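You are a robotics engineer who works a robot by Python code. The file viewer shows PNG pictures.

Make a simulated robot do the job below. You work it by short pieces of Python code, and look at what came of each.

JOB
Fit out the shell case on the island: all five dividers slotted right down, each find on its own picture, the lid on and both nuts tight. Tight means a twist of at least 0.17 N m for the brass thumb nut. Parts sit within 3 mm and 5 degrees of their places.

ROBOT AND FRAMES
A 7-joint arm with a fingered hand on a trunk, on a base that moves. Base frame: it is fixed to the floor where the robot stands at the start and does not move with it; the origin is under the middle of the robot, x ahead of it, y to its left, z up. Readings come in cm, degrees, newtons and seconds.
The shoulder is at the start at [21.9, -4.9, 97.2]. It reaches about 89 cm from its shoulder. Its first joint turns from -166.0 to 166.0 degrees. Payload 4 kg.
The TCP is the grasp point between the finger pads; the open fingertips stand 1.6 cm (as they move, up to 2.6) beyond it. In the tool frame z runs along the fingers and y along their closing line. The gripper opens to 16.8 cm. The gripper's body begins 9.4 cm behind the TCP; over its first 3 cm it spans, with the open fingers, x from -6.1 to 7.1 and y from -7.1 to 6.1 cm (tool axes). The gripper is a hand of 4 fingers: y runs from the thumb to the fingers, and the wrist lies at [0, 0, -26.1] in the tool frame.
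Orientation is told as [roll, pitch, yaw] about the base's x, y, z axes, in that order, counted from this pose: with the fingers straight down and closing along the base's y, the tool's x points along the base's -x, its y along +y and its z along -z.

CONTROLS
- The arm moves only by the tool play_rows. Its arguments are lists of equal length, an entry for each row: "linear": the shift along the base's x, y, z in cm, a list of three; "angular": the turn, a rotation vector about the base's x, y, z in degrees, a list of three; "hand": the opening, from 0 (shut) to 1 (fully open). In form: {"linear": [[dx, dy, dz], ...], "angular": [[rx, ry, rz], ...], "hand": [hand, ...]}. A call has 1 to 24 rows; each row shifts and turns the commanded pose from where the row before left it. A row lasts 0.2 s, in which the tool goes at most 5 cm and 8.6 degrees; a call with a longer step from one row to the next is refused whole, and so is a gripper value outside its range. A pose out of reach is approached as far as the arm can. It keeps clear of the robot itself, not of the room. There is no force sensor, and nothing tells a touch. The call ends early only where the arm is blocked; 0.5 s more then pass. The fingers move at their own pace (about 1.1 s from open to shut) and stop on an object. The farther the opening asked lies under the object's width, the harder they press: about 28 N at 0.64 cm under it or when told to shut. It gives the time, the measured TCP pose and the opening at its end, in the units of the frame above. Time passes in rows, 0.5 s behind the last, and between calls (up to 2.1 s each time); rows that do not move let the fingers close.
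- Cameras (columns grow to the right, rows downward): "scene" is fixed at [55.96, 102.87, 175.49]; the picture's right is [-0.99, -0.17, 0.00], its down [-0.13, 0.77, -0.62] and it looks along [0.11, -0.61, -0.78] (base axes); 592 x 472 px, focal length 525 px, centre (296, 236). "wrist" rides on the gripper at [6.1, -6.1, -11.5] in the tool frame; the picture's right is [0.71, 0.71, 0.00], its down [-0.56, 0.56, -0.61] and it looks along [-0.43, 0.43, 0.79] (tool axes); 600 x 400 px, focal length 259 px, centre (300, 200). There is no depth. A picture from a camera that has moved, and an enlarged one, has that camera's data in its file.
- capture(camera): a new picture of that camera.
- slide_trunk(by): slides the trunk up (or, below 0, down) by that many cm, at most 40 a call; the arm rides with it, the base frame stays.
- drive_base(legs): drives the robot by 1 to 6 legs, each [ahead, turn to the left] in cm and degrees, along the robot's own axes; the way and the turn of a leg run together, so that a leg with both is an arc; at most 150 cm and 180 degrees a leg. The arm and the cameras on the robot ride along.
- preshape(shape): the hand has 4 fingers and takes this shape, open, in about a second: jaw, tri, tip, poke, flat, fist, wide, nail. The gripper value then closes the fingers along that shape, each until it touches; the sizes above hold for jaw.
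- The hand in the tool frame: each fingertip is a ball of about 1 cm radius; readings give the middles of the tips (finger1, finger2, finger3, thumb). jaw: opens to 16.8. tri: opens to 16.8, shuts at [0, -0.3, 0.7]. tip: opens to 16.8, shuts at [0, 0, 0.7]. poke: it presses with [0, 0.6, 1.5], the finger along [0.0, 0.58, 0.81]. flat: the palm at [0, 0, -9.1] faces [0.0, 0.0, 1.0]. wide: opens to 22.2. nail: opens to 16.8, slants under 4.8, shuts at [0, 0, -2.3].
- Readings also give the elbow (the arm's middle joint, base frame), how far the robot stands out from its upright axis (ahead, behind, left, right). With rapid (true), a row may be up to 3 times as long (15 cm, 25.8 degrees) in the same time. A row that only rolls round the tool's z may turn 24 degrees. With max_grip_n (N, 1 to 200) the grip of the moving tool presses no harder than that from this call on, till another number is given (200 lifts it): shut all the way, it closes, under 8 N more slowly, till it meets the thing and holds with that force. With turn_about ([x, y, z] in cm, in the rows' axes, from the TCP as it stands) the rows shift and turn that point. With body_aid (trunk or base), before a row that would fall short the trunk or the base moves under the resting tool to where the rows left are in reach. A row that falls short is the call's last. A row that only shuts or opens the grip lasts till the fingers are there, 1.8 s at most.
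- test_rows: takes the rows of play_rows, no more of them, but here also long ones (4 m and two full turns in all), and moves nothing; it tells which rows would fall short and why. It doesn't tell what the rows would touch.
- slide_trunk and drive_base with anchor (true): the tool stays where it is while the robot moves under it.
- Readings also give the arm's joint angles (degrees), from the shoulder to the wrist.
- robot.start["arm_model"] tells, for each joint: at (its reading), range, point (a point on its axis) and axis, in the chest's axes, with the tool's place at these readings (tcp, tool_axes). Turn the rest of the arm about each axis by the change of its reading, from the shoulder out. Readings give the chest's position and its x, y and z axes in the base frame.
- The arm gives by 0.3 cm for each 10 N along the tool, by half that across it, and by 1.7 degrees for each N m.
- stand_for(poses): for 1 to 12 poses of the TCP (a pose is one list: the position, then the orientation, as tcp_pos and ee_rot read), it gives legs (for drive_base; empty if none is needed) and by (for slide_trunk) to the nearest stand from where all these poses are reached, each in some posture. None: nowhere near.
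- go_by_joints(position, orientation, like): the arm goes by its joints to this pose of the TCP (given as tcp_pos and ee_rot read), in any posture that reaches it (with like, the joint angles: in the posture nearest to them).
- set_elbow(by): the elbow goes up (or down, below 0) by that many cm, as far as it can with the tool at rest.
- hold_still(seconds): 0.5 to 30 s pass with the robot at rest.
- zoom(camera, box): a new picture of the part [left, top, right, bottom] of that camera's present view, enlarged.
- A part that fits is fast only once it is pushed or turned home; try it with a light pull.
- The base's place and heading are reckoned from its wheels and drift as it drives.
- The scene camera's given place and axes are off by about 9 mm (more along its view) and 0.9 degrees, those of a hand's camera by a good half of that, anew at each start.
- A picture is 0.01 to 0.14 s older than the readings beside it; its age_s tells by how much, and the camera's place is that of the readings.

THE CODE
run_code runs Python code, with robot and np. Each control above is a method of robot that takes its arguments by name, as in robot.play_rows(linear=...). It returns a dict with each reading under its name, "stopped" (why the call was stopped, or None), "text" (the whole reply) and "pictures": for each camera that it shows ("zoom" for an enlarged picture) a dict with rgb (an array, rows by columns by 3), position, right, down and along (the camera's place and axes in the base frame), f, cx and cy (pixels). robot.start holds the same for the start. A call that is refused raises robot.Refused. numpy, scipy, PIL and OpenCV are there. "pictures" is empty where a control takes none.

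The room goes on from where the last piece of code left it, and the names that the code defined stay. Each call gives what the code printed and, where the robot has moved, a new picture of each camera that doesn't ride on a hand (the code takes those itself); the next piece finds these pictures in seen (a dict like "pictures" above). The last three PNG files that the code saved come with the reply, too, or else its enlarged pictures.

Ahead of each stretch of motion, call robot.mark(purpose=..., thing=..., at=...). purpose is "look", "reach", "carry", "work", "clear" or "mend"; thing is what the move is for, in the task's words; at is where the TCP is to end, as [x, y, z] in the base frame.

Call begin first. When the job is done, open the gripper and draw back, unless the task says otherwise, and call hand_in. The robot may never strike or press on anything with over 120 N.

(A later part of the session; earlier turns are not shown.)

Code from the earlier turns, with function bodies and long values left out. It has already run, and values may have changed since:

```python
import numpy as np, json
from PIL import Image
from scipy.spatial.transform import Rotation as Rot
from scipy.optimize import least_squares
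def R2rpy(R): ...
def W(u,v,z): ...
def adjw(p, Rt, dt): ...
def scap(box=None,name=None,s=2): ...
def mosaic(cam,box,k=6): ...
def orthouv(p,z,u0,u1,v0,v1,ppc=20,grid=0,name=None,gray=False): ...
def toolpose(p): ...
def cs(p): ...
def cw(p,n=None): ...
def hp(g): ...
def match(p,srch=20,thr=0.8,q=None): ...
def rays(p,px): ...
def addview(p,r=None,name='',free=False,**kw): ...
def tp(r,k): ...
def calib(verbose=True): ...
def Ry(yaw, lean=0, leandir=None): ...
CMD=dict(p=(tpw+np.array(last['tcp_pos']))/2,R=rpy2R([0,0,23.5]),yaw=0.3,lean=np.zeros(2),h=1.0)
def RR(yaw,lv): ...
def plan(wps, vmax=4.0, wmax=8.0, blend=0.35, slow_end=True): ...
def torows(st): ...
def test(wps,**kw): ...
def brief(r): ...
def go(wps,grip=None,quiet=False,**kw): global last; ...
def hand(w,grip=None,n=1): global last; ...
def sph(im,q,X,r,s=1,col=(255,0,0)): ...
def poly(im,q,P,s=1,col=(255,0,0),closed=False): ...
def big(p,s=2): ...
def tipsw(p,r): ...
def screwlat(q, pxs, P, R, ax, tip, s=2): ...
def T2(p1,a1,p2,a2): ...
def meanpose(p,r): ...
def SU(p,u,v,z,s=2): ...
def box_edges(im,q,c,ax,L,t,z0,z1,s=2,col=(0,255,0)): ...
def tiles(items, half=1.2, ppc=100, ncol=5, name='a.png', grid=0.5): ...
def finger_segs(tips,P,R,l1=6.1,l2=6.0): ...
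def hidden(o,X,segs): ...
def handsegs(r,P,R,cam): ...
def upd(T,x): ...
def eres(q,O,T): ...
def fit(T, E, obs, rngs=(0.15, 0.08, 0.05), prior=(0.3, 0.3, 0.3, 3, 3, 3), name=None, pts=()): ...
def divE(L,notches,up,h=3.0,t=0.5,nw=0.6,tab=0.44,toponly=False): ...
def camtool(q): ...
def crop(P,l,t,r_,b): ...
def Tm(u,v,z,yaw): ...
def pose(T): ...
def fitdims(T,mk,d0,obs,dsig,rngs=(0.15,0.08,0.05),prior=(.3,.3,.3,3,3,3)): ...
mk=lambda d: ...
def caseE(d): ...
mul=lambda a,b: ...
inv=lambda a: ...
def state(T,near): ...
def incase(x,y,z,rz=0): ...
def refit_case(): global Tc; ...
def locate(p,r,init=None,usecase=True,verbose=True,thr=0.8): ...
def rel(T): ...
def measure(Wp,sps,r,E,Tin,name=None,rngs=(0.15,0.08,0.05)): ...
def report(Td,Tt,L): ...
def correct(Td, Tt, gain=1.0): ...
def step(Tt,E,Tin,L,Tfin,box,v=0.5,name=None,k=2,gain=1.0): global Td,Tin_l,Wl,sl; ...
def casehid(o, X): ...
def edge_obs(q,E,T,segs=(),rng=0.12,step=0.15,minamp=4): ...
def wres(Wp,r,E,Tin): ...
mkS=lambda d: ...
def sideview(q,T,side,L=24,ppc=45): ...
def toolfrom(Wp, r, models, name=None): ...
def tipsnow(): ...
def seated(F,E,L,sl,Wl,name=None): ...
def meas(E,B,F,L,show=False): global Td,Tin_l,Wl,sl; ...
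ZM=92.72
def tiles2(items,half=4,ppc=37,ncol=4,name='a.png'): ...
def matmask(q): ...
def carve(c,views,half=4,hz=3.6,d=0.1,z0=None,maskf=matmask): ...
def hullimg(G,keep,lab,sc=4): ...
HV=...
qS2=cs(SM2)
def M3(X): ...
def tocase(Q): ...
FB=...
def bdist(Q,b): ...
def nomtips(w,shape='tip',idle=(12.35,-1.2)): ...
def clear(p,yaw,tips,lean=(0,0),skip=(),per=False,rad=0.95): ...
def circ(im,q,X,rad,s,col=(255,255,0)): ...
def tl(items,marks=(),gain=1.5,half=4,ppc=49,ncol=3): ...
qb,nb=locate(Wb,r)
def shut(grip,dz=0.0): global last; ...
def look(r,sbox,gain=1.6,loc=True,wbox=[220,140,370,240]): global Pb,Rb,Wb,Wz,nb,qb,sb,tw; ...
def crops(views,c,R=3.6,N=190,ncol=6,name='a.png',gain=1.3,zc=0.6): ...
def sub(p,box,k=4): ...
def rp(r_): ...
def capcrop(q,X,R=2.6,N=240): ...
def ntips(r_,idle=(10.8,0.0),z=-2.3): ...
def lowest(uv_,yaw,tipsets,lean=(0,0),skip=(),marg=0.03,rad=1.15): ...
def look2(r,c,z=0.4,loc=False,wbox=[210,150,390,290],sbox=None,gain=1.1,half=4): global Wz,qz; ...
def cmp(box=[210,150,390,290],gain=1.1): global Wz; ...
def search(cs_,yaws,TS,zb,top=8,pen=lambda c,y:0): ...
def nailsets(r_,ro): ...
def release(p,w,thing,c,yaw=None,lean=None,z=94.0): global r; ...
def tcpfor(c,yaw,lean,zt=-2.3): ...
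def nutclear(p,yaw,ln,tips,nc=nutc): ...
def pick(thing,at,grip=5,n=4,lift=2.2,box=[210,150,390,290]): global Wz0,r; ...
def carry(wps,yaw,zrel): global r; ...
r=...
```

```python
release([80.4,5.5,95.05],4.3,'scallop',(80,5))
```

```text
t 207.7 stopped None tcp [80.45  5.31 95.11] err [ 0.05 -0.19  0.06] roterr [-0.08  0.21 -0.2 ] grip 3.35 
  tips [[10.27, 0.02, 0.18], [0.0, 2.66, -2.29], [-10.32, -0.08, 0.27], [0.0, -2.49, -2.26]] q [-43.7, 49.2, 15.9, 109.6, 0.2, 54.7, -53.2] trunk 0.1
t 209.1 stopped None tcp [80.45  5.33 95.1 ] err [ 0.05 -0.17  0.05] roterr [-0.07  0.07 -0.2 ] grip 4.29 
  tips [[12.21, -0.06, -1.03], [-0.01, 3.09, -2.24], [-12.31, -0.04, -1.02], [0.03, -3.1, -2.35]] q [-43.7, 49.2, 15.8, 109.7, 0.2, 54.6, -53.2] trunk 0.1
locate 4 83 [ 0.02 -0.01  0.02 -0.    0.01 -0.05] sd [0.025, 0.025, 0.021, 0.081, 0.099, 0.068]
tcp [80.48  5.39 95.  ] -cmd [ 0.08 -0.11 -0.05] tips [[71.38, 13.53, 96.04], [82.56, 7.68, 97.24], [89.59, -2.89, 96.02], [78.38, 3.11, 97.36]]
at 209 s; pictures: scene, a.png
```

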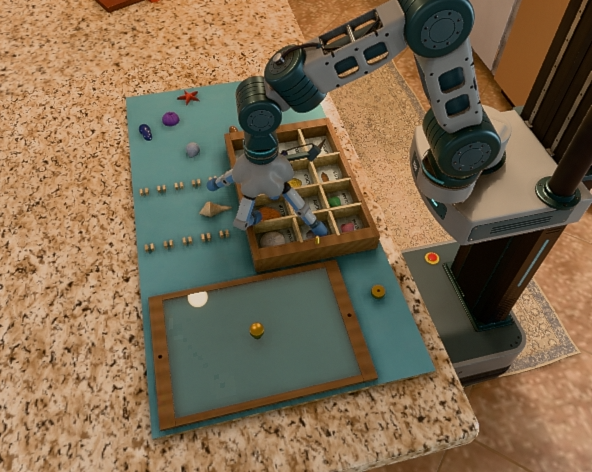

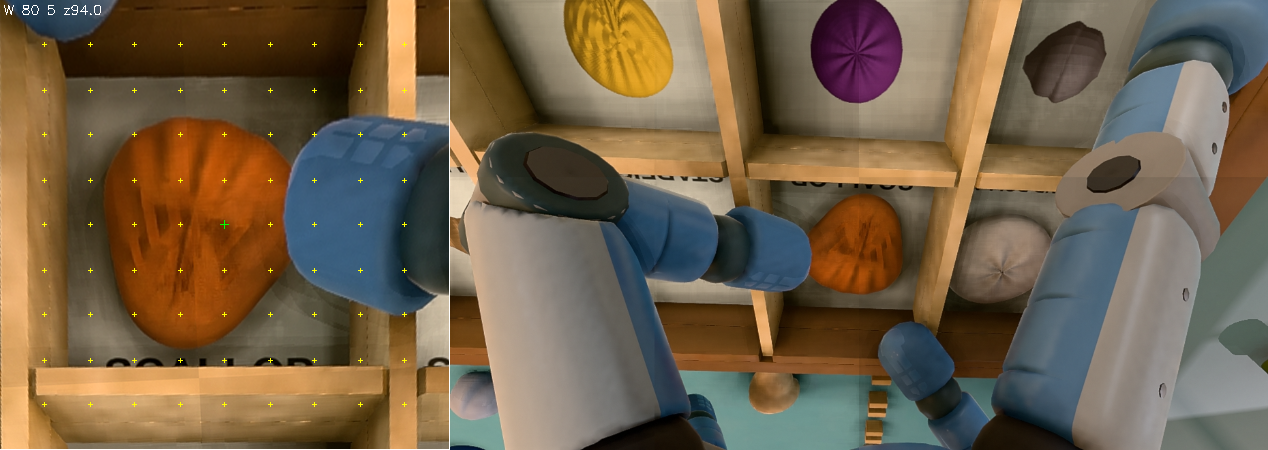

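```python
FB['scallop_in']=(77.3,82.4,3.2,7.6,94.9)
yaw=-38; e=np.array([np.cos(np.radians(yaw)),np.sin(np.radians(yaw))]); ln=-2.1*e
p=tcpfor([91.48,-36.94,94.1],yaw,ln); print(p,clear(p,yaw,ntips(2.7,(12.45,-1.35)),ln,skip=('star','granite','mat'),per=True,rad=1.15))
robot.mark(purpose='reach',thing='starfish',at=W(*p).tolist())
wps=[dict(p=[80.4,5.5,99.2],v=3),dict(p=[81.5,1,100.2],w=4.1),dict(p=[90.5,-33.5,99.0],yaw=-38,w=3.5,lean=ln,v=4.5),dict(p=[p[0],p[1]+0.25,95.6],yaw=yaw,v=3)]
test(wps); r=go(wps,grip=200)
look2(r,(91,-37),wbox=[180,80,420,300],half=5)
```

```text
[ 91.41 -36.89  91.8 ] [('olive', 4.71), ('urchin', 0.51), ('urchin', 10.28), ('urchin', 8.61)]
14 rows: every row is in reach
fingertips at the last pose, as now bent (base frame): [[86.9, 5.2, 97.2], [99.5, 5.1, 97.9], [110.5, -1.0, 96.3], [97.9, -0.9, 97.9]]
t 212.4 stopped None tcp [ 91.66 -36.88  95.62] err [ 0.25 -0.24  0.02] roterr [-0.  -0.   0.4] grip 3.56 
  tips [[12.34, 0.05, -1.27], [-0.05, 2.68, -2.42], [-12.37, -0.01, -1.35], [0.02, -2.73, -2.32]] q [14.8, 20.6, 57.9, 38.5, -0.6, 85.6, -86.8] trunk 0.1
tcp [ 91.65 -36.85  95.67] -cmd [ 0.24 -0.21  0.07] tips [[81.95, -29.31, 97.38], [93.4, -34.8, 98.09], [101.48, -44.42, 96.58], [90.04, -39.05, 98.0]]
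at 212 s; pictures: scene, a.png
```

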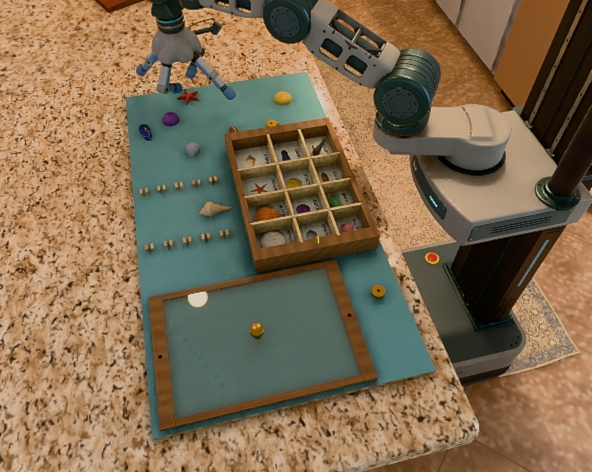

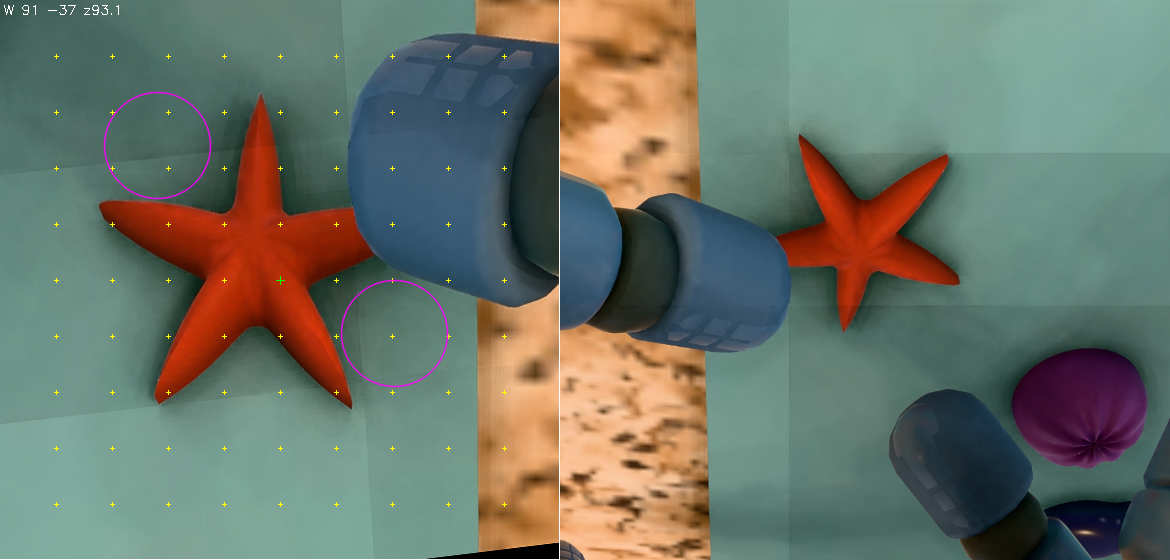

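```python
c0=M3(CMD['p'])
r=go([dict(p=[c0[0]+0.1,c0[1]+0.08,93.0],v=2),dict(p=[c0[0]+0.1,c0[1]+0.08,92.2],v=0.9),dict(p=[c0[0]+0.1,c0[1]+0.08,91.5],v=0.6)])
look2(r,(91,-37))
```

```text
t 213.7 stopped None tcp [ 91.72 -36.94  91.85] err [ 0.21 -0.38  0.35] roterr [-0.06 -0.08  0.4 ] grip 3.56 
  tips [[12.51, -0.01, -1.44], [-0.05, 2.68, -2.42], [-12.5, 0.02, -1.4], [0.02, -2.73, -2.32]] q [13.2, 22.5, 59.9, 42.5, -0.4, 79.6, -87.3] trunk 0.1
tcp [ 91.59 -36.82  91.74] -cmd [ 0.07 -0.26  0.24] tips [[81.72, -29.23, 93.65], [93.33, -34.79, 94.16], [101.53, -44.47, 92.67], [89.97, -39.03, 94.06]]
at 214 s; pictures: scene, a.png
```

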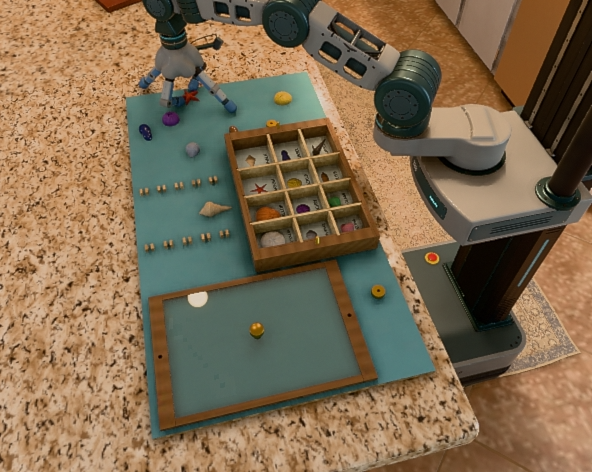

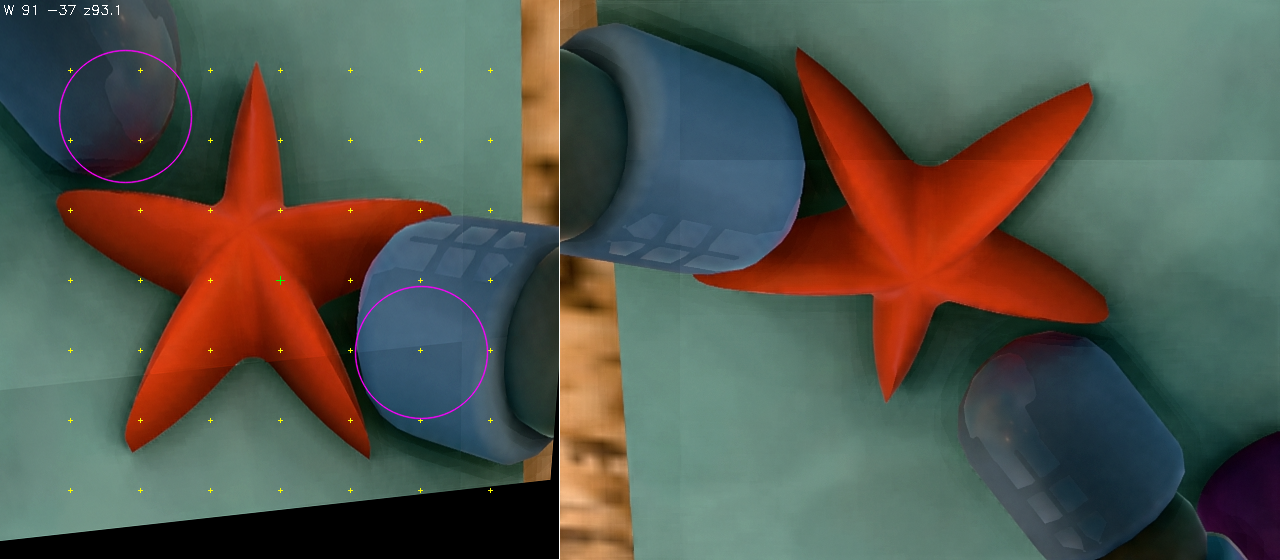

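```python
pick('starfish',(80.4,-2.1,95))
```

```text
t 215.6 stopped None tcp [ 91.61 -36.8   91.95] err [ 0.1  -0.25  0.45] roterr [-0.04 -0.22  0.5 ] grip 1.5 
  tips [[12.38, -0.02, -1.25], [0.06, 1.79, -2.24], [-12.27, -0.02, -1.23], [-0.02, -1.68, -2.25]] q [13.2, 22.6, 59.7, 42.7, -0.4, 79.6, -87.4] trunk 0.1
t 217.5 stopped None tcp [ 91.6  -36.87  93.77] err [ 0.09 -0.31  0.07] roterr [0.  0.  0.3] grip 1.5 
  tips [[10.2, 0.06, 0.23], [0.06, 1.79, -2.24], [-10.26, -0.01, 0.18], [-0.02, -1.68, -2.25]] q [12.6, 23.2, 58.6, 40.6, -0.4, 82.7, -87.4] trunk 0.1
at 218 s; pictures: scene, a.png
```

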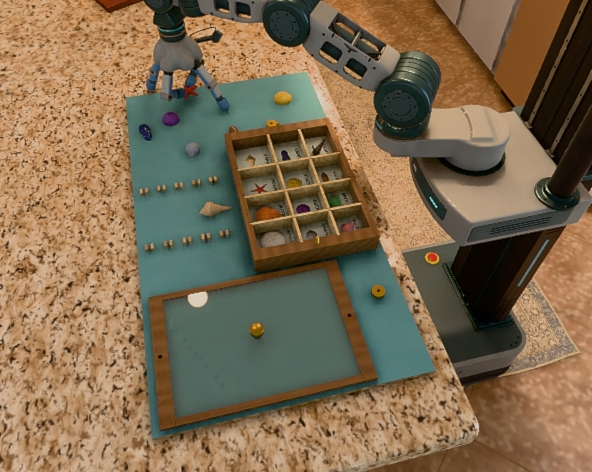

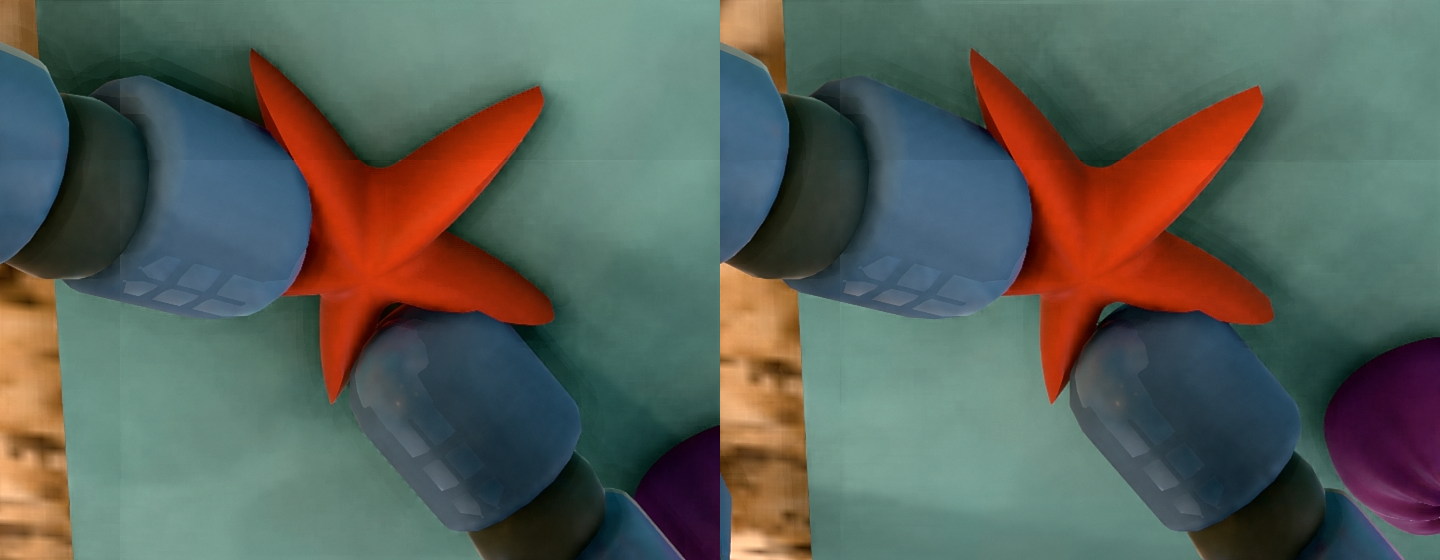

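```python
FB.pop('star',None)
search([(80.55,-2.45),(80.3,-2.4)],[-41,-38,-35],nailsets(r,2.25),0.8,top=6)
carry([dict(p=[91.3,-36.3,97.5],v=3),dict(p=[89.3,-29.5,100.6],lean=[0,0]),dict(p=[81.3,-4.7,100.4],v=4.5),dict(p=[80.55,-2.25,98.3],v=2.5)],-38,95.0)
```

```text
yaw -41 (80.55, -2.45) z 94.94 drop 2.21 score 2.21 [('floor', 0.05), ('wall+u', 0.47), ('pegs-', 0.23), ('S-6', 0.58)] 0.33
yaw -41 (80.3, -2.4) z 94.94 drop 2.21 score 2.21 [('floor', 0.05), ('wall+u', 0.61), ('pegs-', 0.23), ('S-6', 0.6)] 0.45
yaw -38 (80.3, -2.4) z 95.00 drop 2.27 score 2.27 [('S2', 0.07), ('wall+u', 0.75), ('pegs-', 0.06), ('S-6', 0.6)] 0.44
yaw -38 (80.55, -2.45) z 95.06 drop 2.33 score 2.33 [('S2', 0.04), ('wall+u', 0.65), ('pegs-', 0.14), ('S-6', 0.63)] 0.46
yaw -35 (80.3, -2.4) z 96.09 drop 3.36 score 3.36 [('S2', 0.04), ('wall+u', 1.71), ('pegs-', 1.09), ('S-6', 1.51)] 0.57
yaw -35 (80.55, -2.45) z 96.22 drop 3.49 score 3.49 [('S2', 0.04), ('wall+u', 1.65), ('pegs-', 1.21), ('S-6', 1.59)] 0.85
12 rows: every row is in reach
fingertips at the last pose, as now bent (base frame): [[65.2, 32.1, 98.1], [75.6, 31.2, 100.7], [85.1, 26.9, 98.2], [74.7, 27.8, 100.7]]
t 220.4 stopped None tcp [80.52 -2.64 98.19] err [-0.03 -0.39 -0.11] roterr [-0.02  0.14  0.3 ] grip 0.01 
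  tips [[10.7, -0.02, 0.14], [0.02, 0.82, -2.41], [-10.57, 0.02, 0.09], [-0.01, -0.72, -2.24]] q [-36.2, 51.9, 12.3, 107.3, 0.1, 60.5, -67.7] trunk 0.1
locate 21 126 [-0.06  0.03 -0.1  -0.09  0.03 -0.07] sd [0.006, 0.011, 0.006, 0.029, 0.019, 0.012]
tcp [80.5  -2.51 98.22] -cmd [-0.05 -0.26 -0.08] tips [[72.03, 4.02, 98.09], [80.99, -1.85, 100.62], [88.87, -8.96, 98.11], [80.07, -3.08, 100.46]]
[('S2', 0.16), ('wall+u', 0.88), ('pegs-', 0.29), ('S-6', 0.78)]
at 220 s; pictures: scene, w.png
```

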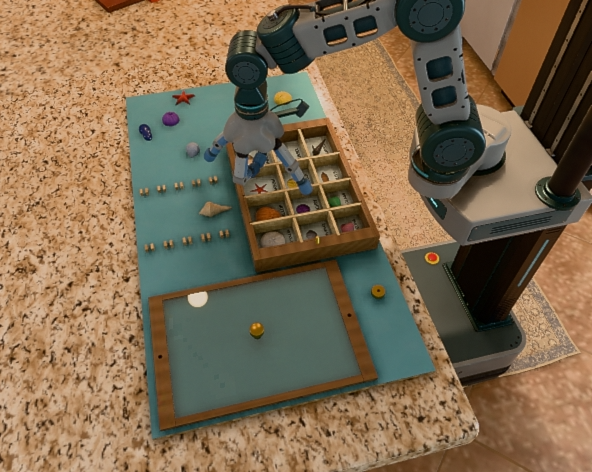

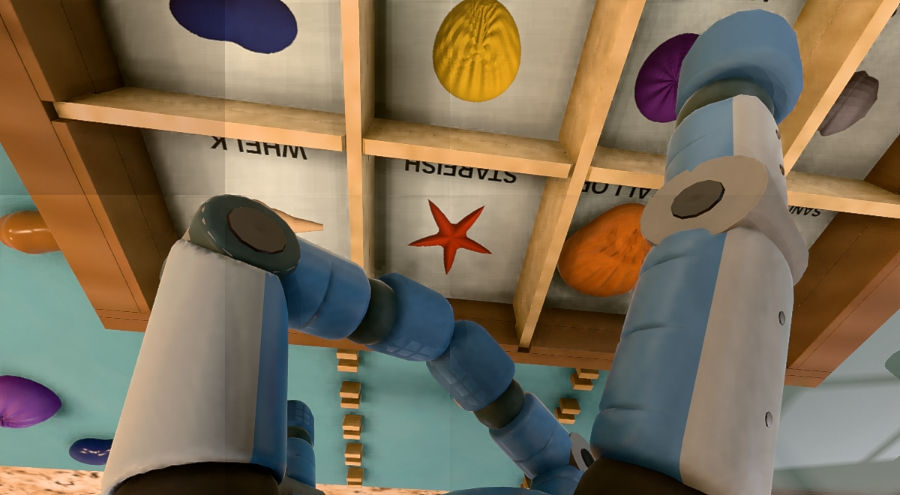

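```python
SF=mosaic('scene',[130,70,230,170],6); qF=cs(SF)
tl([('S',qF,ZM+0.2,92,-37),('S0',qS2,ZM+0.2,92,-37),('S',qF,ZM+0.6,102,-26)],gain=1.1)
Image.fromarray(big(SF)).save('s.png')
VW=[('H%d'%i,q) for i,q in enumerate(HV) if i!=1]+[('now',qb),('SF',qF)]
crops(VW,(102.1,-25.8),name='b.png',N=230,ncol=5);
```

```text
at 220 s; pictures: a.png, s.png, b.png
```

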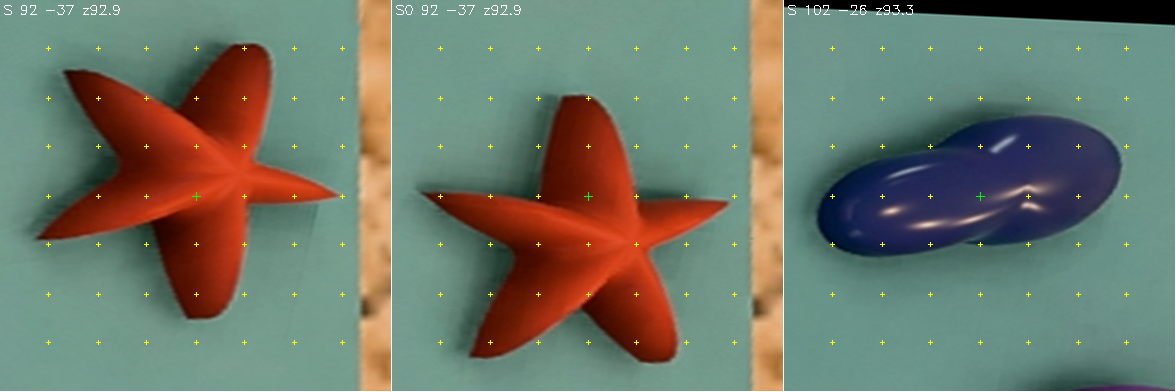

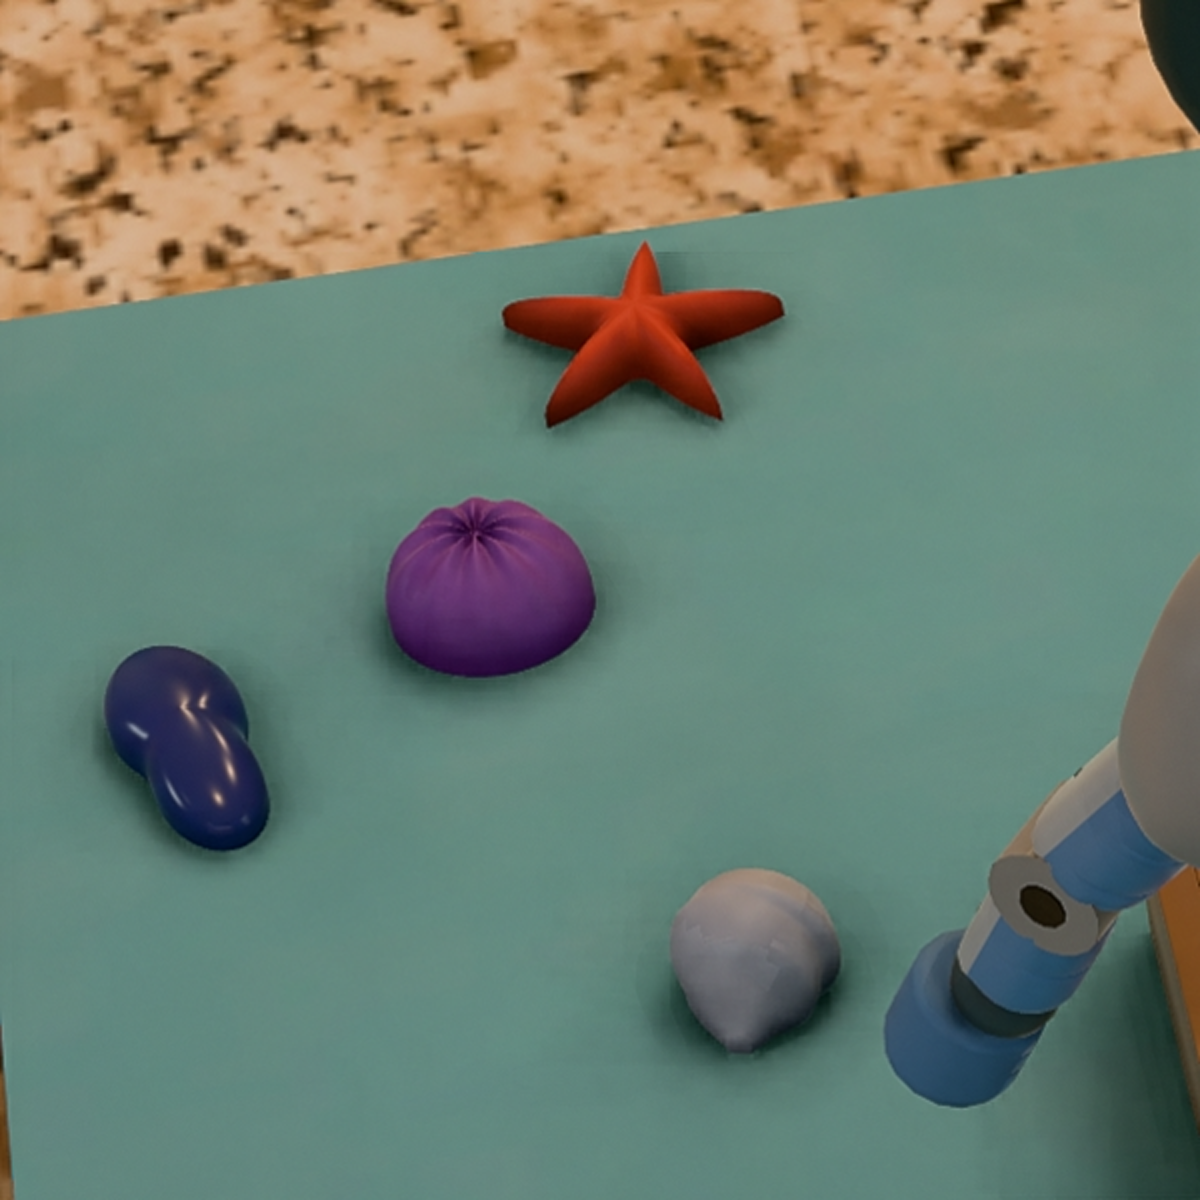

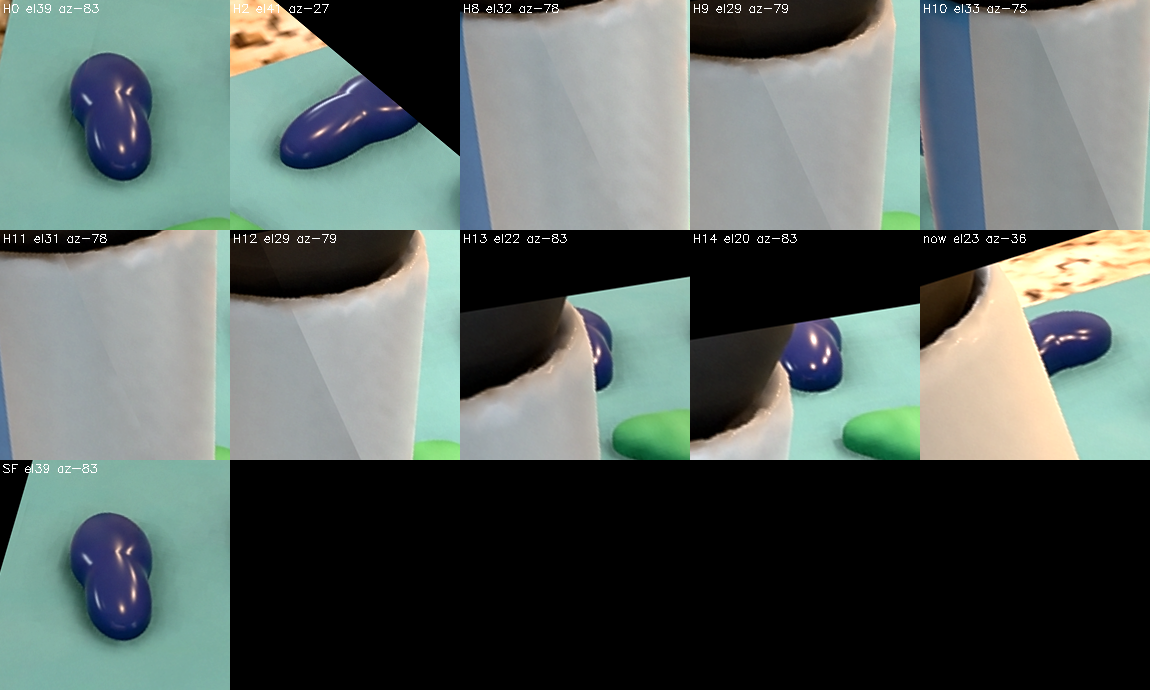

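```python
robot.mark(purpose='mend',thing='starfish',at=W(92.76,-37.11,94.6).tolist())
go([dict(p=[81.0,-4.0,100.2],v=2.8)],quiet=True)
r=robot.preshape(shape='tip'); CMD['h']=1.0; last=r
wps=[dict(p=[91.5,-33.5,99.8],yaw=-61,w=3.2,v=4.5),dict(p=[92.6,-36.85,97.6],yaw=-63,v=2.5)]
test(wps); r=go(wps,grip=200)
look2(r,(92,-37),wbox=[180,80,420,300],half=5)
```

```text
10 rows: every row is in reach
fingertips at the last pose, as now bent (base frame): [[90.3, 10.3, 98.8], [105.3, 9.1, 96.8], [109.1, -5.3, 98.7], [94.0, -4.5, 96.8]]
t 224.5 stopped None tcp [ 92.84 -37.01  97.66] err [ 0.24 -0.16  0.06] roterr [0.18 0.09 0.3 ] grip 3.48 
  tips [[12.39, -0.06, -1.32], [0.01, 2.68, 0.7], [-12.43, -0.04, -1.31], [0.03, -2.62, 0.66]] q [15.7, 18.7, 58.9, 32.6, -0.3, 88.6, -61.0] trunk 0.1
tcp [ 92.64 -36.87  97.59] -cmd [ 0.04 -0.02 -0.01] tips [[86.91, -25.89, 98.96], [95.01, -35.63, 96.89], [98.31, -47.94, 98.86], [90.29, -38.04, 96.94]]
at 224 s; pictures: scene, a.png
```

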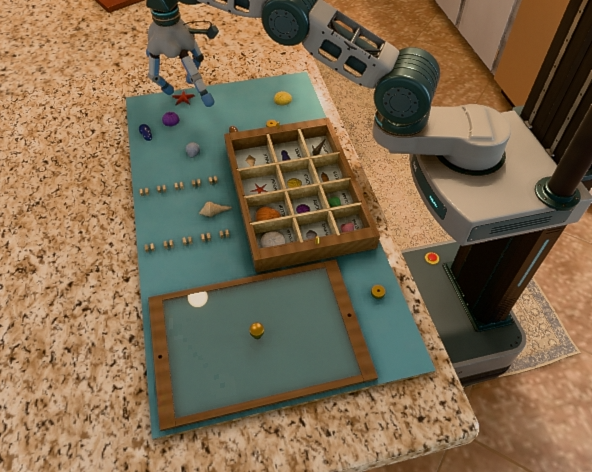

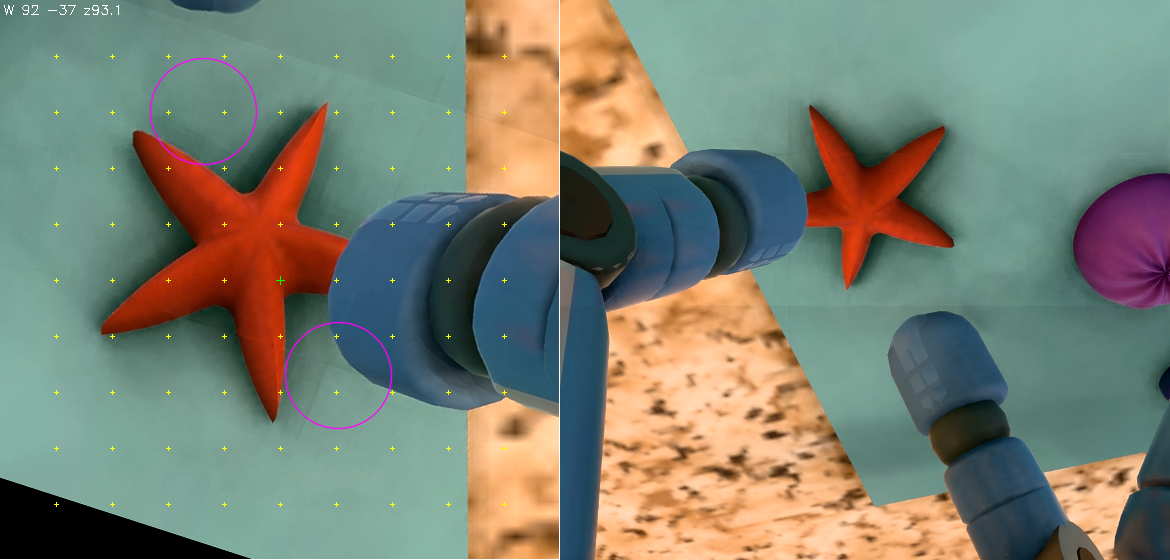

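```python
r=go([dict(p=[92.7,-36.9,95.3],v=2.0),dict(p=[92.7,-36.9,94.55],v=0.7)])
look2(r,(92,-37),wbox=[210,120,390,260]); Image.open('a.png').save('b.png')
pick('starfish',(80.6,-2.5,95.8),grip=4,box=[210,120,390,260],lift=1.8)
```

```text
t 225.7 stopped None tcp [ 92.65 -37.11  94.65] err [-0.05 -0.21  0.1 ] roterr [ 0.13 -0.04  0.2 ] grip 3.25 
  tips [[12.39, -0.06, -1.32], [-0.01, 2.47, 0.61], [-12.43, -0.04, -1.31], [0.0, -2.49, 0.59]] q [13.7, 21.5, 59.7, 37.1, -0.8, 83.2, -61.2] trunk 0.1
tcp [ 92.81 -37.09  94.66] -cmd [ 0.11 -0.19  0.11] tips [[87.1, -26.1, 96.02], [95.01, -35.97, 94.05], [98.46, -48.16, 95.93], [90.6, -38.23, 94.07]]
t 227.0 stopped None tcp [ 92.71 -37.1   94.69] err [ 0.01 -0.2   0.14] roterr [0.09 0.05 0.2 ] grip 1.33 
  tips [[12.2, -0.1, -1.12], [-0.01, 1.49, 0.7], [-12.2, 0.0, -1.03], [0.03, -1.7, 0.68]] q [13.7, 21.4, 59.7, 37.0, -0.1, 83.3, -61.9] trunk 0.1
t 229.1 stopped None tcp [ 92.74 -37.15  96.31] err [ 0.04 -0.25 -0.04] roterr [ 0.13 -0.04  0.2 ] grip 0.0 
  tips [[11.55, 0.06, -0.62], [0.01, 0.8, 0.73], [-11.4, 0.0, -0.47], [-0.03, -0.63, 0.64]] q [15.2, 19.6, 59.0, 34.9, -1.8, 86.1, -59.9] trunk 0.1
at 229 s; pictures: scene, b.png, a.png
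```

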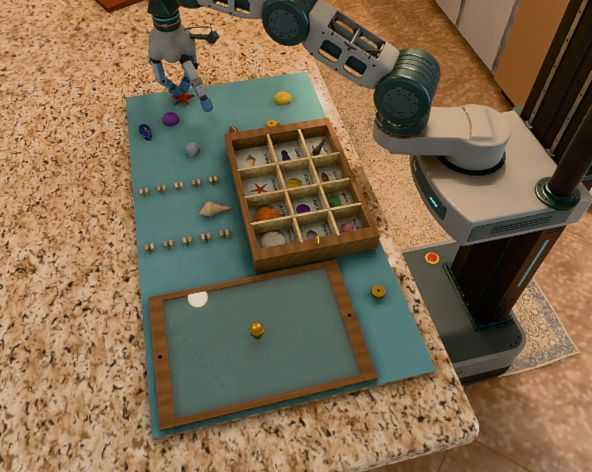

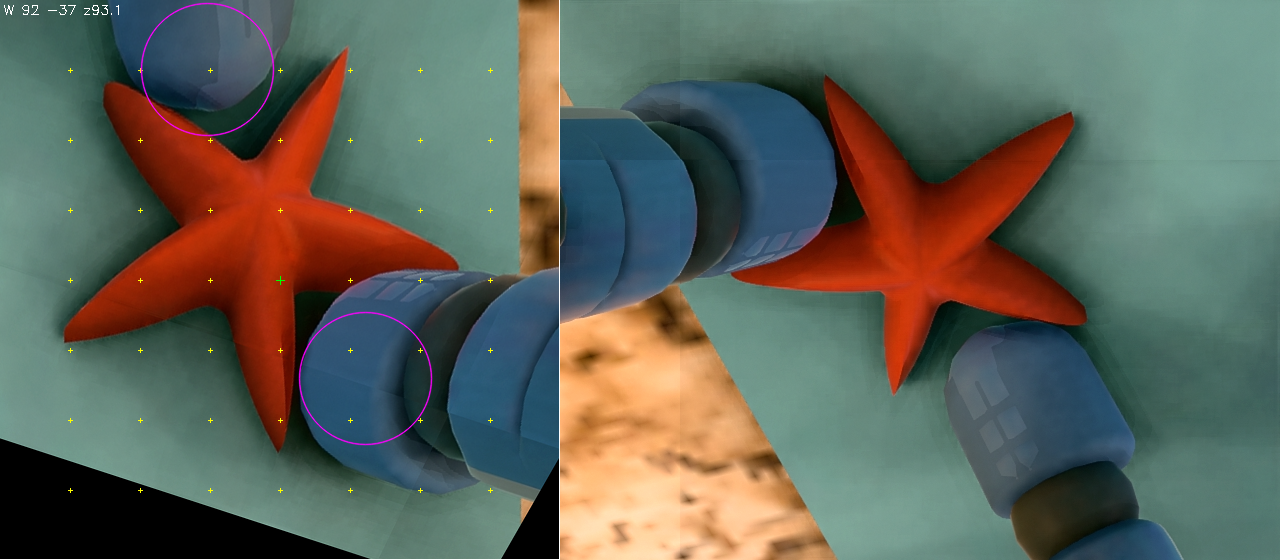

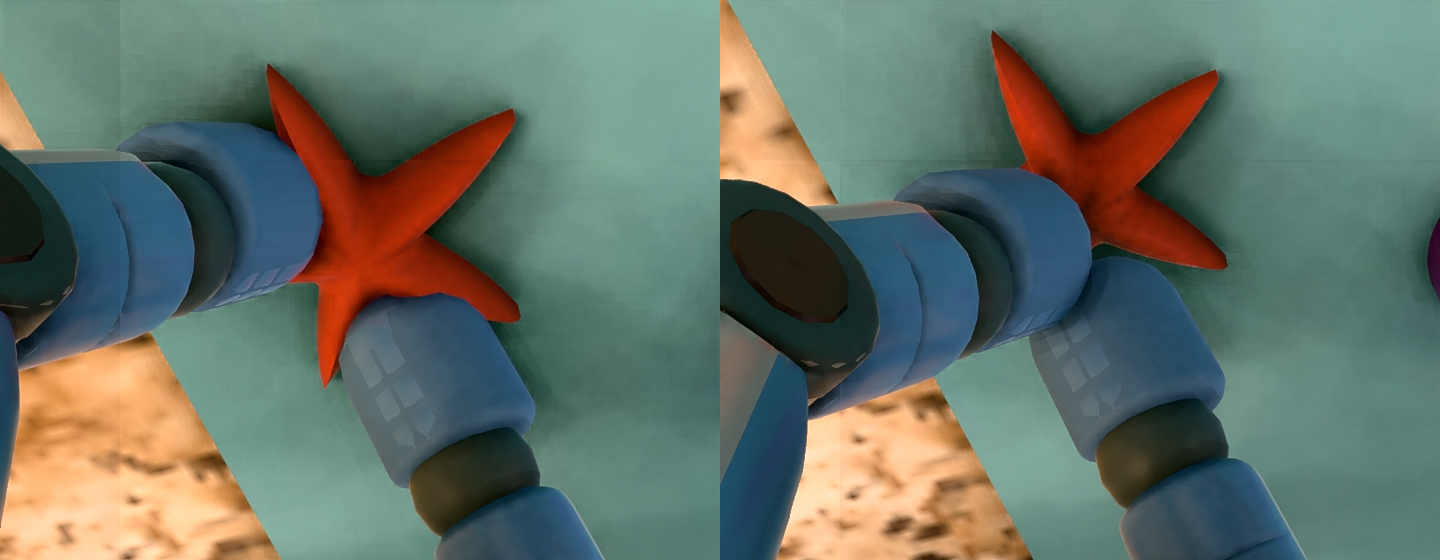

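```python
robot.mark(purpose='mend',thing='starfish',at=W(94.2,-37.3,91.6).tolist())
r=robot.preshape(shape='nail'); CMD['h']=1.0; last=r
look2(r,(92,-37),z=0.3,wbox=[200,80,400,260],half=4)
```

```text
tcp [ 92.76 -37.    96.4 ] -cmd [ 0.06 -0.1   0.05] tips [[87.0, -26.02, 97.7], [100.63, -32.92, 95.51], [98.31, -47.88, 97.63], [85.04, -41.03, 95.37]]
at 230 s; pictures: scene, a.png
```

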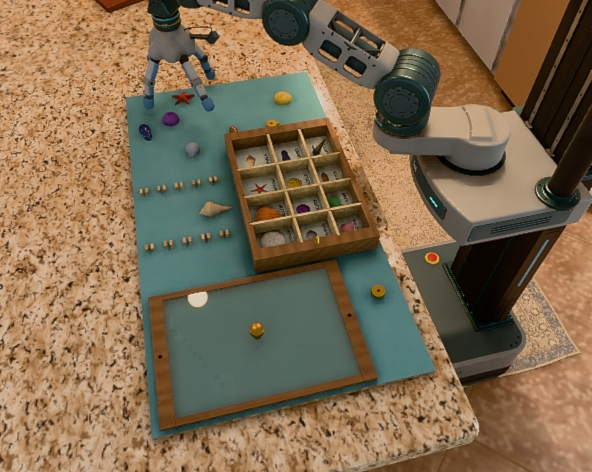

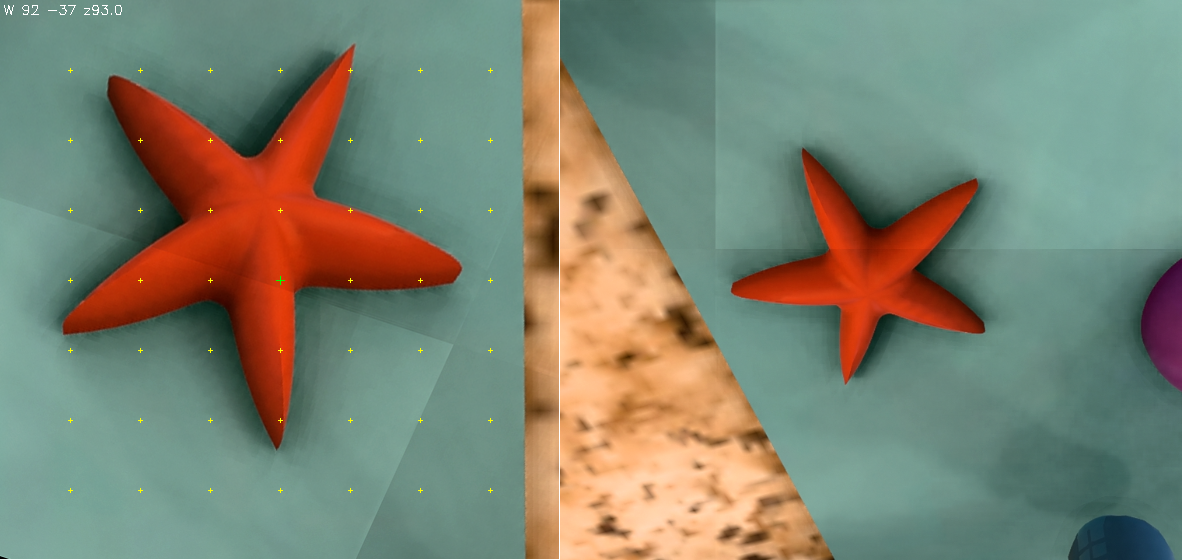

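```python
yaw=-28; e=np.array([np.cos(np.radians(yaw)),np.sin(np.radians(yaw))]); ln=-2.1*e
p=tcpfor([94.23,-37.45,94.1],yaw,ln)-[0.08,-0.2,0]; print(p)
wps=[dict(p=[p[0],p[1],95.3],yaw=yaw,lean=ln,w=1.7,t=5),dict(p=[p[0],p[1],93.3],v=2)]
test(wps); r=go(wps,grip=200)
look2(r,(94,-37),z=0.3)
```

```text
[ 94.08 -37.21  91.8 ]
7 rows: would fall short: row 6 (row 6: the arm can't take that pose from this posture; short by 1.1 cm and 4.0 degrees; another posture of the arm reaches the last pose; with body_aid the robot looks for a place from which the rows are in reach)
fingertips at the last pose, as now bent (base frame): [[89.0, 3.7, 95.1], [102.0, 11.6, 92.5], [113.6, 1.7, 94.1], [100.6, -6.0, 92.3]]
time_s: 232.8
tcp_pos: [101.0, 2.63, 95.31]
ee_rot: [0.0, 1.6, -8.0]
grip_width: 1.69
shape: nail
fingertips: [[12.4, -0.06, -1.29], [-0.04, 1.72, -2.35], [-12.4, 0.01, -1.18], [-0.01, -1.84, -2.27]]
joint angles: [33.4, -4.9, 72.2, 12.1, 0.7, 97.3, -87.6]
elbow: [73.77, 5.41, 114.97]
out of reach, approached as far as the arm can: row 6 (row 6: the arm can't take that pose from this posture; short by 1.1 cm and 4.0 degrees)
joints allow a turn about the tool's z of: [260.0, -80.0]
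trunk travel left (down, up): [-58.9, 0.1]
robot x, y, heading: [25.92, 8.05, 23.8]
stands out: [79.0, 25.5, 26.7, 42.9]
chest position: [25.83, 7.68, 110.46]
chest axes: [[0.9166, 0.3998, -0.0001], [-0.3998, 0.9166, 0.0001], [0.0001, 0.0, 1.0]]
t 232.8 stopped None tcp [ 93.87 -37.37  95.31] err [-0.21 -0.16  2.01] roterr [-0.25 -0.43 -3.2 ] grip 1.69 
  tips [[12.4, -0.06, -1.29], [-0.04, 1.72, -2.35], [-12.4, 0.01, -1.18], [-0.01, -1.84, -2.27]] q [33.4, -4.9, 72.2, 12.1, 0.7, 97.3, -87.6] trunk 0.1
Traceback (most recent call last):
  File "code160", line 4, in <module>
    test(wps); r=go(wps,grip=200)
                 ~~^^^^^^^^^^^^^^
  File "code19", line 49, in go
    print(r['text']); brief(r); raise RuntimeError('stopped')
                                ^^^^^^^^^^^^^^^^^^^^^^^^^^^^^
RuntimeError: stopped
at 233 s; pictures: scene
```

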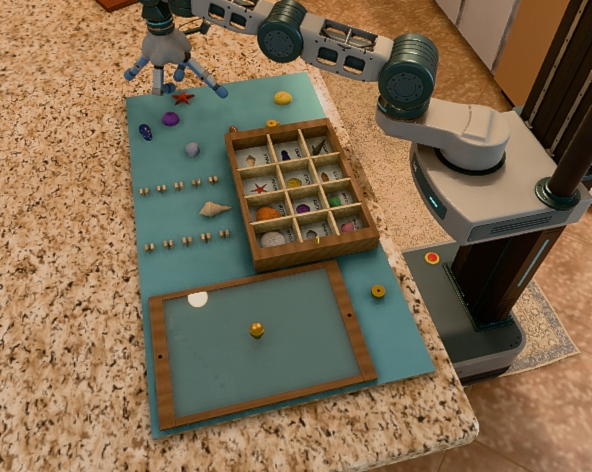

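```python
def cmdpose():
    t=robot.test_rows(linear=[[0,0,0]],angular=[[0,0,0]],hand=[CMD['h']])['text']; print(t)
    X=np.array(json.loads(t.split('(base frame): ')[1])); T_=np.array(last['fingertips'])
    Rr,_=Rot.align_vectors(X-X.mean(0),T_-T_.mean(0)); R_=Rr.as_matrix(); return X.mean(0)-R_@T_.mean(0),R_
Pc,Rc=cmdpose(); print(M3(Pc),R2rpy(Rc),'reading',M3(np.array(last['tcp_pos'])),last['ee_rot'])
print('z axis',M3(Rc[:,2]),'x',M3(Rc[:,0]))
print(robot.start['arm_model'])
```

```text
every row is in reach
fingertips at the last pose, as now bent (base frame): [[88.6, 4.5, 97.0], [101.2, 4.5, 97.8], [113.2, 0.9, 96.2], [100.7, 0.9, 97.7]]
[ 93.8  -37.21  95.4 ] [-0.13  1.59 -8.46] reading [ 93.87 -37.37  95.31] [0.0, 1.6, -8.0]
z axis [-0.02  0.01 -1.  ] x [-0.85  0.52  0.03]
{'at': [17.17, -38.02, -18.95, 97.75, -0.03, 101.19, -69.13], 'range': [[-164.0, 164.0], [-135.0, 135.0], [-84.0, 118.0], [2.0, 147.0], [-84.0, 84.0], [-115.0, 115.0], [-172.0, 172.0]], 'point': [[6.0, 0.0, -15.97], [21.86, -4.9, -7.97], [21.86, -4.9, 0.01], [17.08, -6.73, 25.98], [35.82, 0.41, 33.61], [42.68, 3.03, 35.07], [42.68, 3.03, 28.07]], 'axis': [[0.0, 0.0, -1.0], [0.0, 0.0, -1.0], [-0.356, 0.9345, 0.0], [-0.356, 0.9345, 0.0], [0.1814, 0.0691, -0.981], [-0.3564, 0.9343, -0.0001], [0.0, -0.0001, -1.0]], 'slides': [False, False, False, False, False, False, False], 'tcp': [42.68, 3.03, 8.99], 'tool_axes': [[-1.0, -0.0001, 0.0], [-0.0001, 1.0, -0.0001], [0.0, -0.0001, -1.0]]}
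at 233 s; pictures: scene
```

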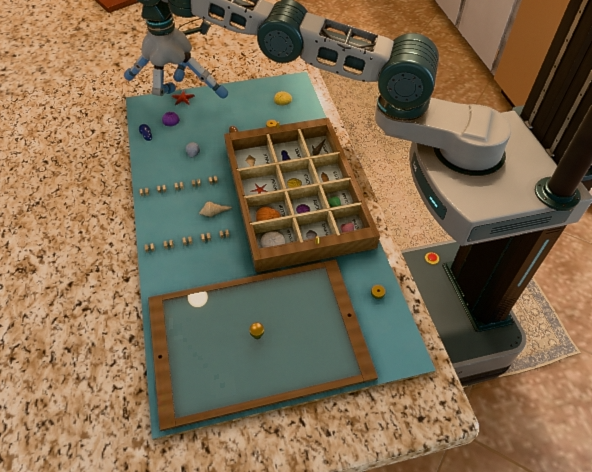

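```python
def resync():
    Pc,Rc=cmdpose(); zl=M3(Rc[:,2]); ln_=np.degrees(np.arcsin(zl[:2]))
    f=lambda y: np.degrees(Rot.from_matrix(RR(y[0],y[1:])@Rc.T).as_rotvec()); y=least_squares(f,[CMD['yaw'],*ln_]).x
    CMD.update(p=Pc,R=RR(y[0],y[1:]),yaw=y[0],lean=y[1:].copy()); print(M3(Pc),y)
CMD.update(p=W(92.7,-36.9,96.35),R=RR(-63,np.zeros(2)),yaw=-63,lean=np.zeros(2),h=1.0); st=plan(wps); print(st)
CMD['h']=1.7/16.8; resync()
def tst(wps):
    st=plan(wps)
    if len(st)>24: st=st[np.unique(np.linspace(0,len(st)-1,24).round().astype(int))]
    L,An,H=torows(st); t=robot.test_rows(linear=L,angular=An,hand=H)['text'].split('\n')[0]; return 'every row is in reach' in t,t
print(tst([dict(p=[93.9,-37.21,93.5],yaw=-29,v=1.5),dict(p=[94.08,-37.21,92.6],yaw=-28,lean=ln,v=1),dict(p=[94.08,-37.21,91.5],v=0.7)]))
```

```text
[[ 92.84 -36.93  96.25 -59.5   -0.19   0.1    0.91]
 [ 93.11 -36.99  96.03 -52.5   -0.56   0.3    0.73]
 [ 93.39 -37.06  95.82 -45.5   -0.93   0.49   0.55]
 [ 93.66 -37.12  95.61 -38.5   -1.3    0.69   0.37]
 [ 93.94 -37.18  95.4  -31.5   -1.67   0.89   0.19]
 [ 94.08 -37.21  94.3  -28.    -1.85   0.99   0.1 ]
 [ 94.08 -37.21  93.3  -28.    -1.85   0.99   0.1 ]]
every row is in reach
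fingertips at the last pose, as now bent (base frame): [[88.6, 4.5, 97.0], [101.2, 4.5, 97.8], [113.2, 0.9, 96.2], [100.7, 0.9, 97.7]]
[ 93.8  -37.21  95.4 ] [-31.66  -1.42   0.72]
(True, 'every row is in reach')
at 233 s; pictures: scene
```

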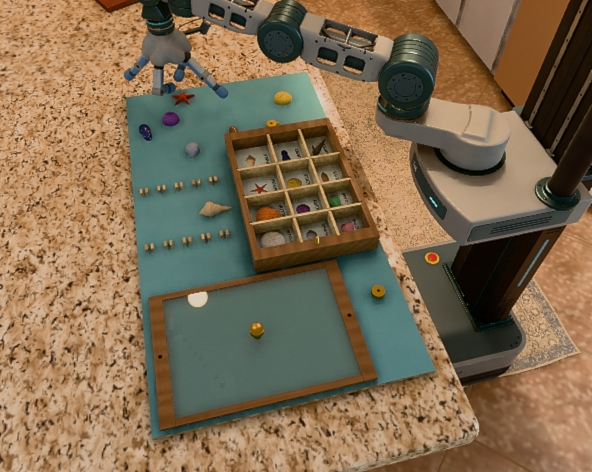

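```python
_go=go
def go(wps,grip=None,quiet=False,**kw):
    ok,t=tst(wps)
    if not ok: raise RuntimeError('not moved: '+t)
    return _go(wps,grip=grip,quiet=quiet,**kw)
test=lambda wps: None
r=go([dict(p=[93.9,-37.21,93.6],yaw=-29,v=1.8),dict(p=[94.05,-37.21,92.8],yaw=-28,lean=ln,v=1)])
look2(r,(94,-37),z=0.3)
```

```text
t 233.7 stopped None tcp [ 93.98 -37.18  92.83] err [-0.07  0.03  0.03] roterr [0.01 0.22 0.3 ] grip 1.63 
  tips [[12.4, -0.06, -1.29], [-0.04, 1.72, -2.35], [-12.4, 0.01, -1.18], [-0.09, -1.73, -2.4]] q [33.9, -5.5, 71.4, 18.4, -2.1, 92.4, -88.3] trunk 0.1
tcp [ 94.1  -37.2   92.78] -cmd [ 0.05  0.01 -0.02] tips [[83.15, -31.52, 94.57], [95.02, -35.73, 95.12], [105.12, -42.96, 93.46], [93.46, -38.81, 95.18]]
at 234 s; pictures: scene, a.png
```

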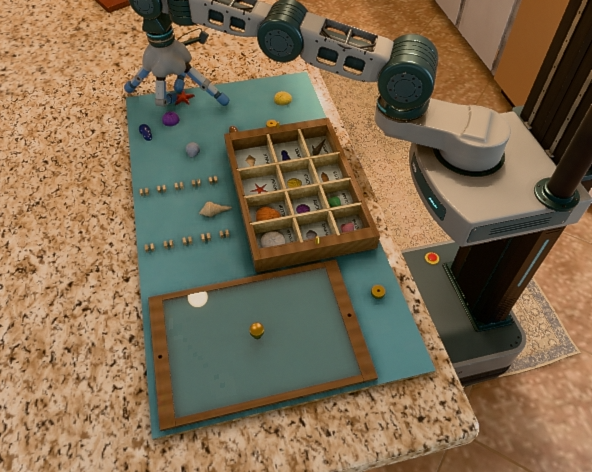

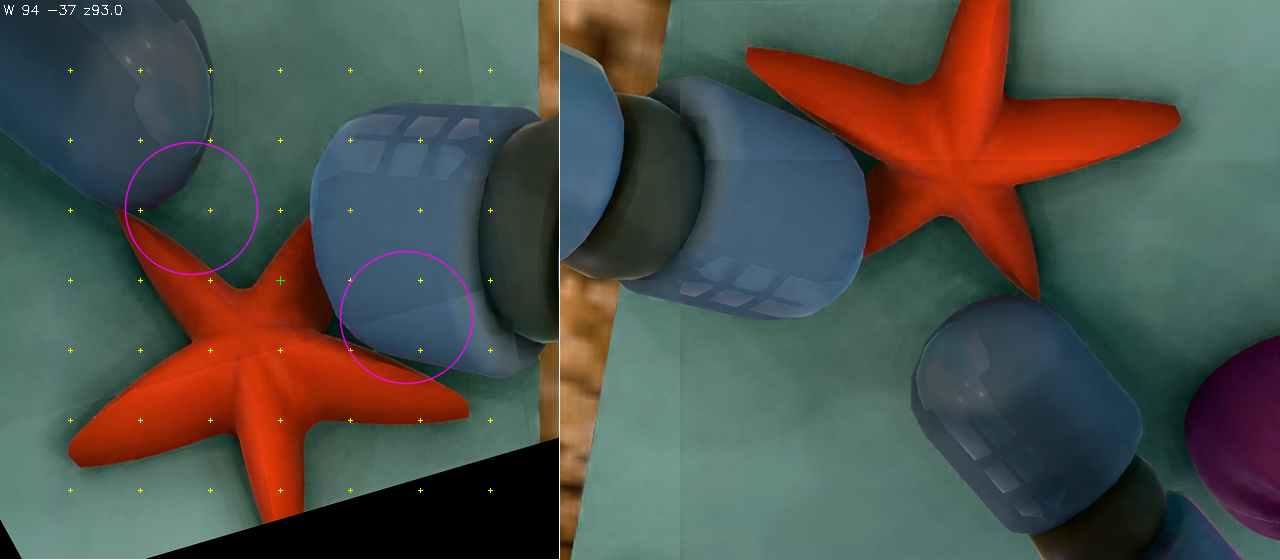

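```python
r=go([dict(p=[94.2,-37.36,92.1],v=0.7),dict(p=[94.22,-37.38,91.45],v=0.65)])
look2(r,(94,-37),z=0.3)
```

```text
t 235.3 stopped None tcp [ 94.1  -37.44  91.75] err [-0.12 -0.06  0.3 ] roterr [-0.  -0.   0.3] grip 1.63 
  tips [[12.68, 0.02, -1.39], [-0.04, 1.72, -2.35], [-12.62, 0.03, -1.41], [-0.09, -1.73, -2.4]] q [29.8, 0.3, 71.9, 19.8, -4.9, 90.4, -87.3] trunk 0.2
tcp [ 94.2  -37.36  91.73] -cmd [-0.02  0.02  0.28] tips [[83.04, -31.48, 93.59], [95.12, -35.9, 94.08], [105.43, -43.21, 92.67], [93.56, -38.98, 94.13]]
at 235 s; pictures: scene, a.png
```

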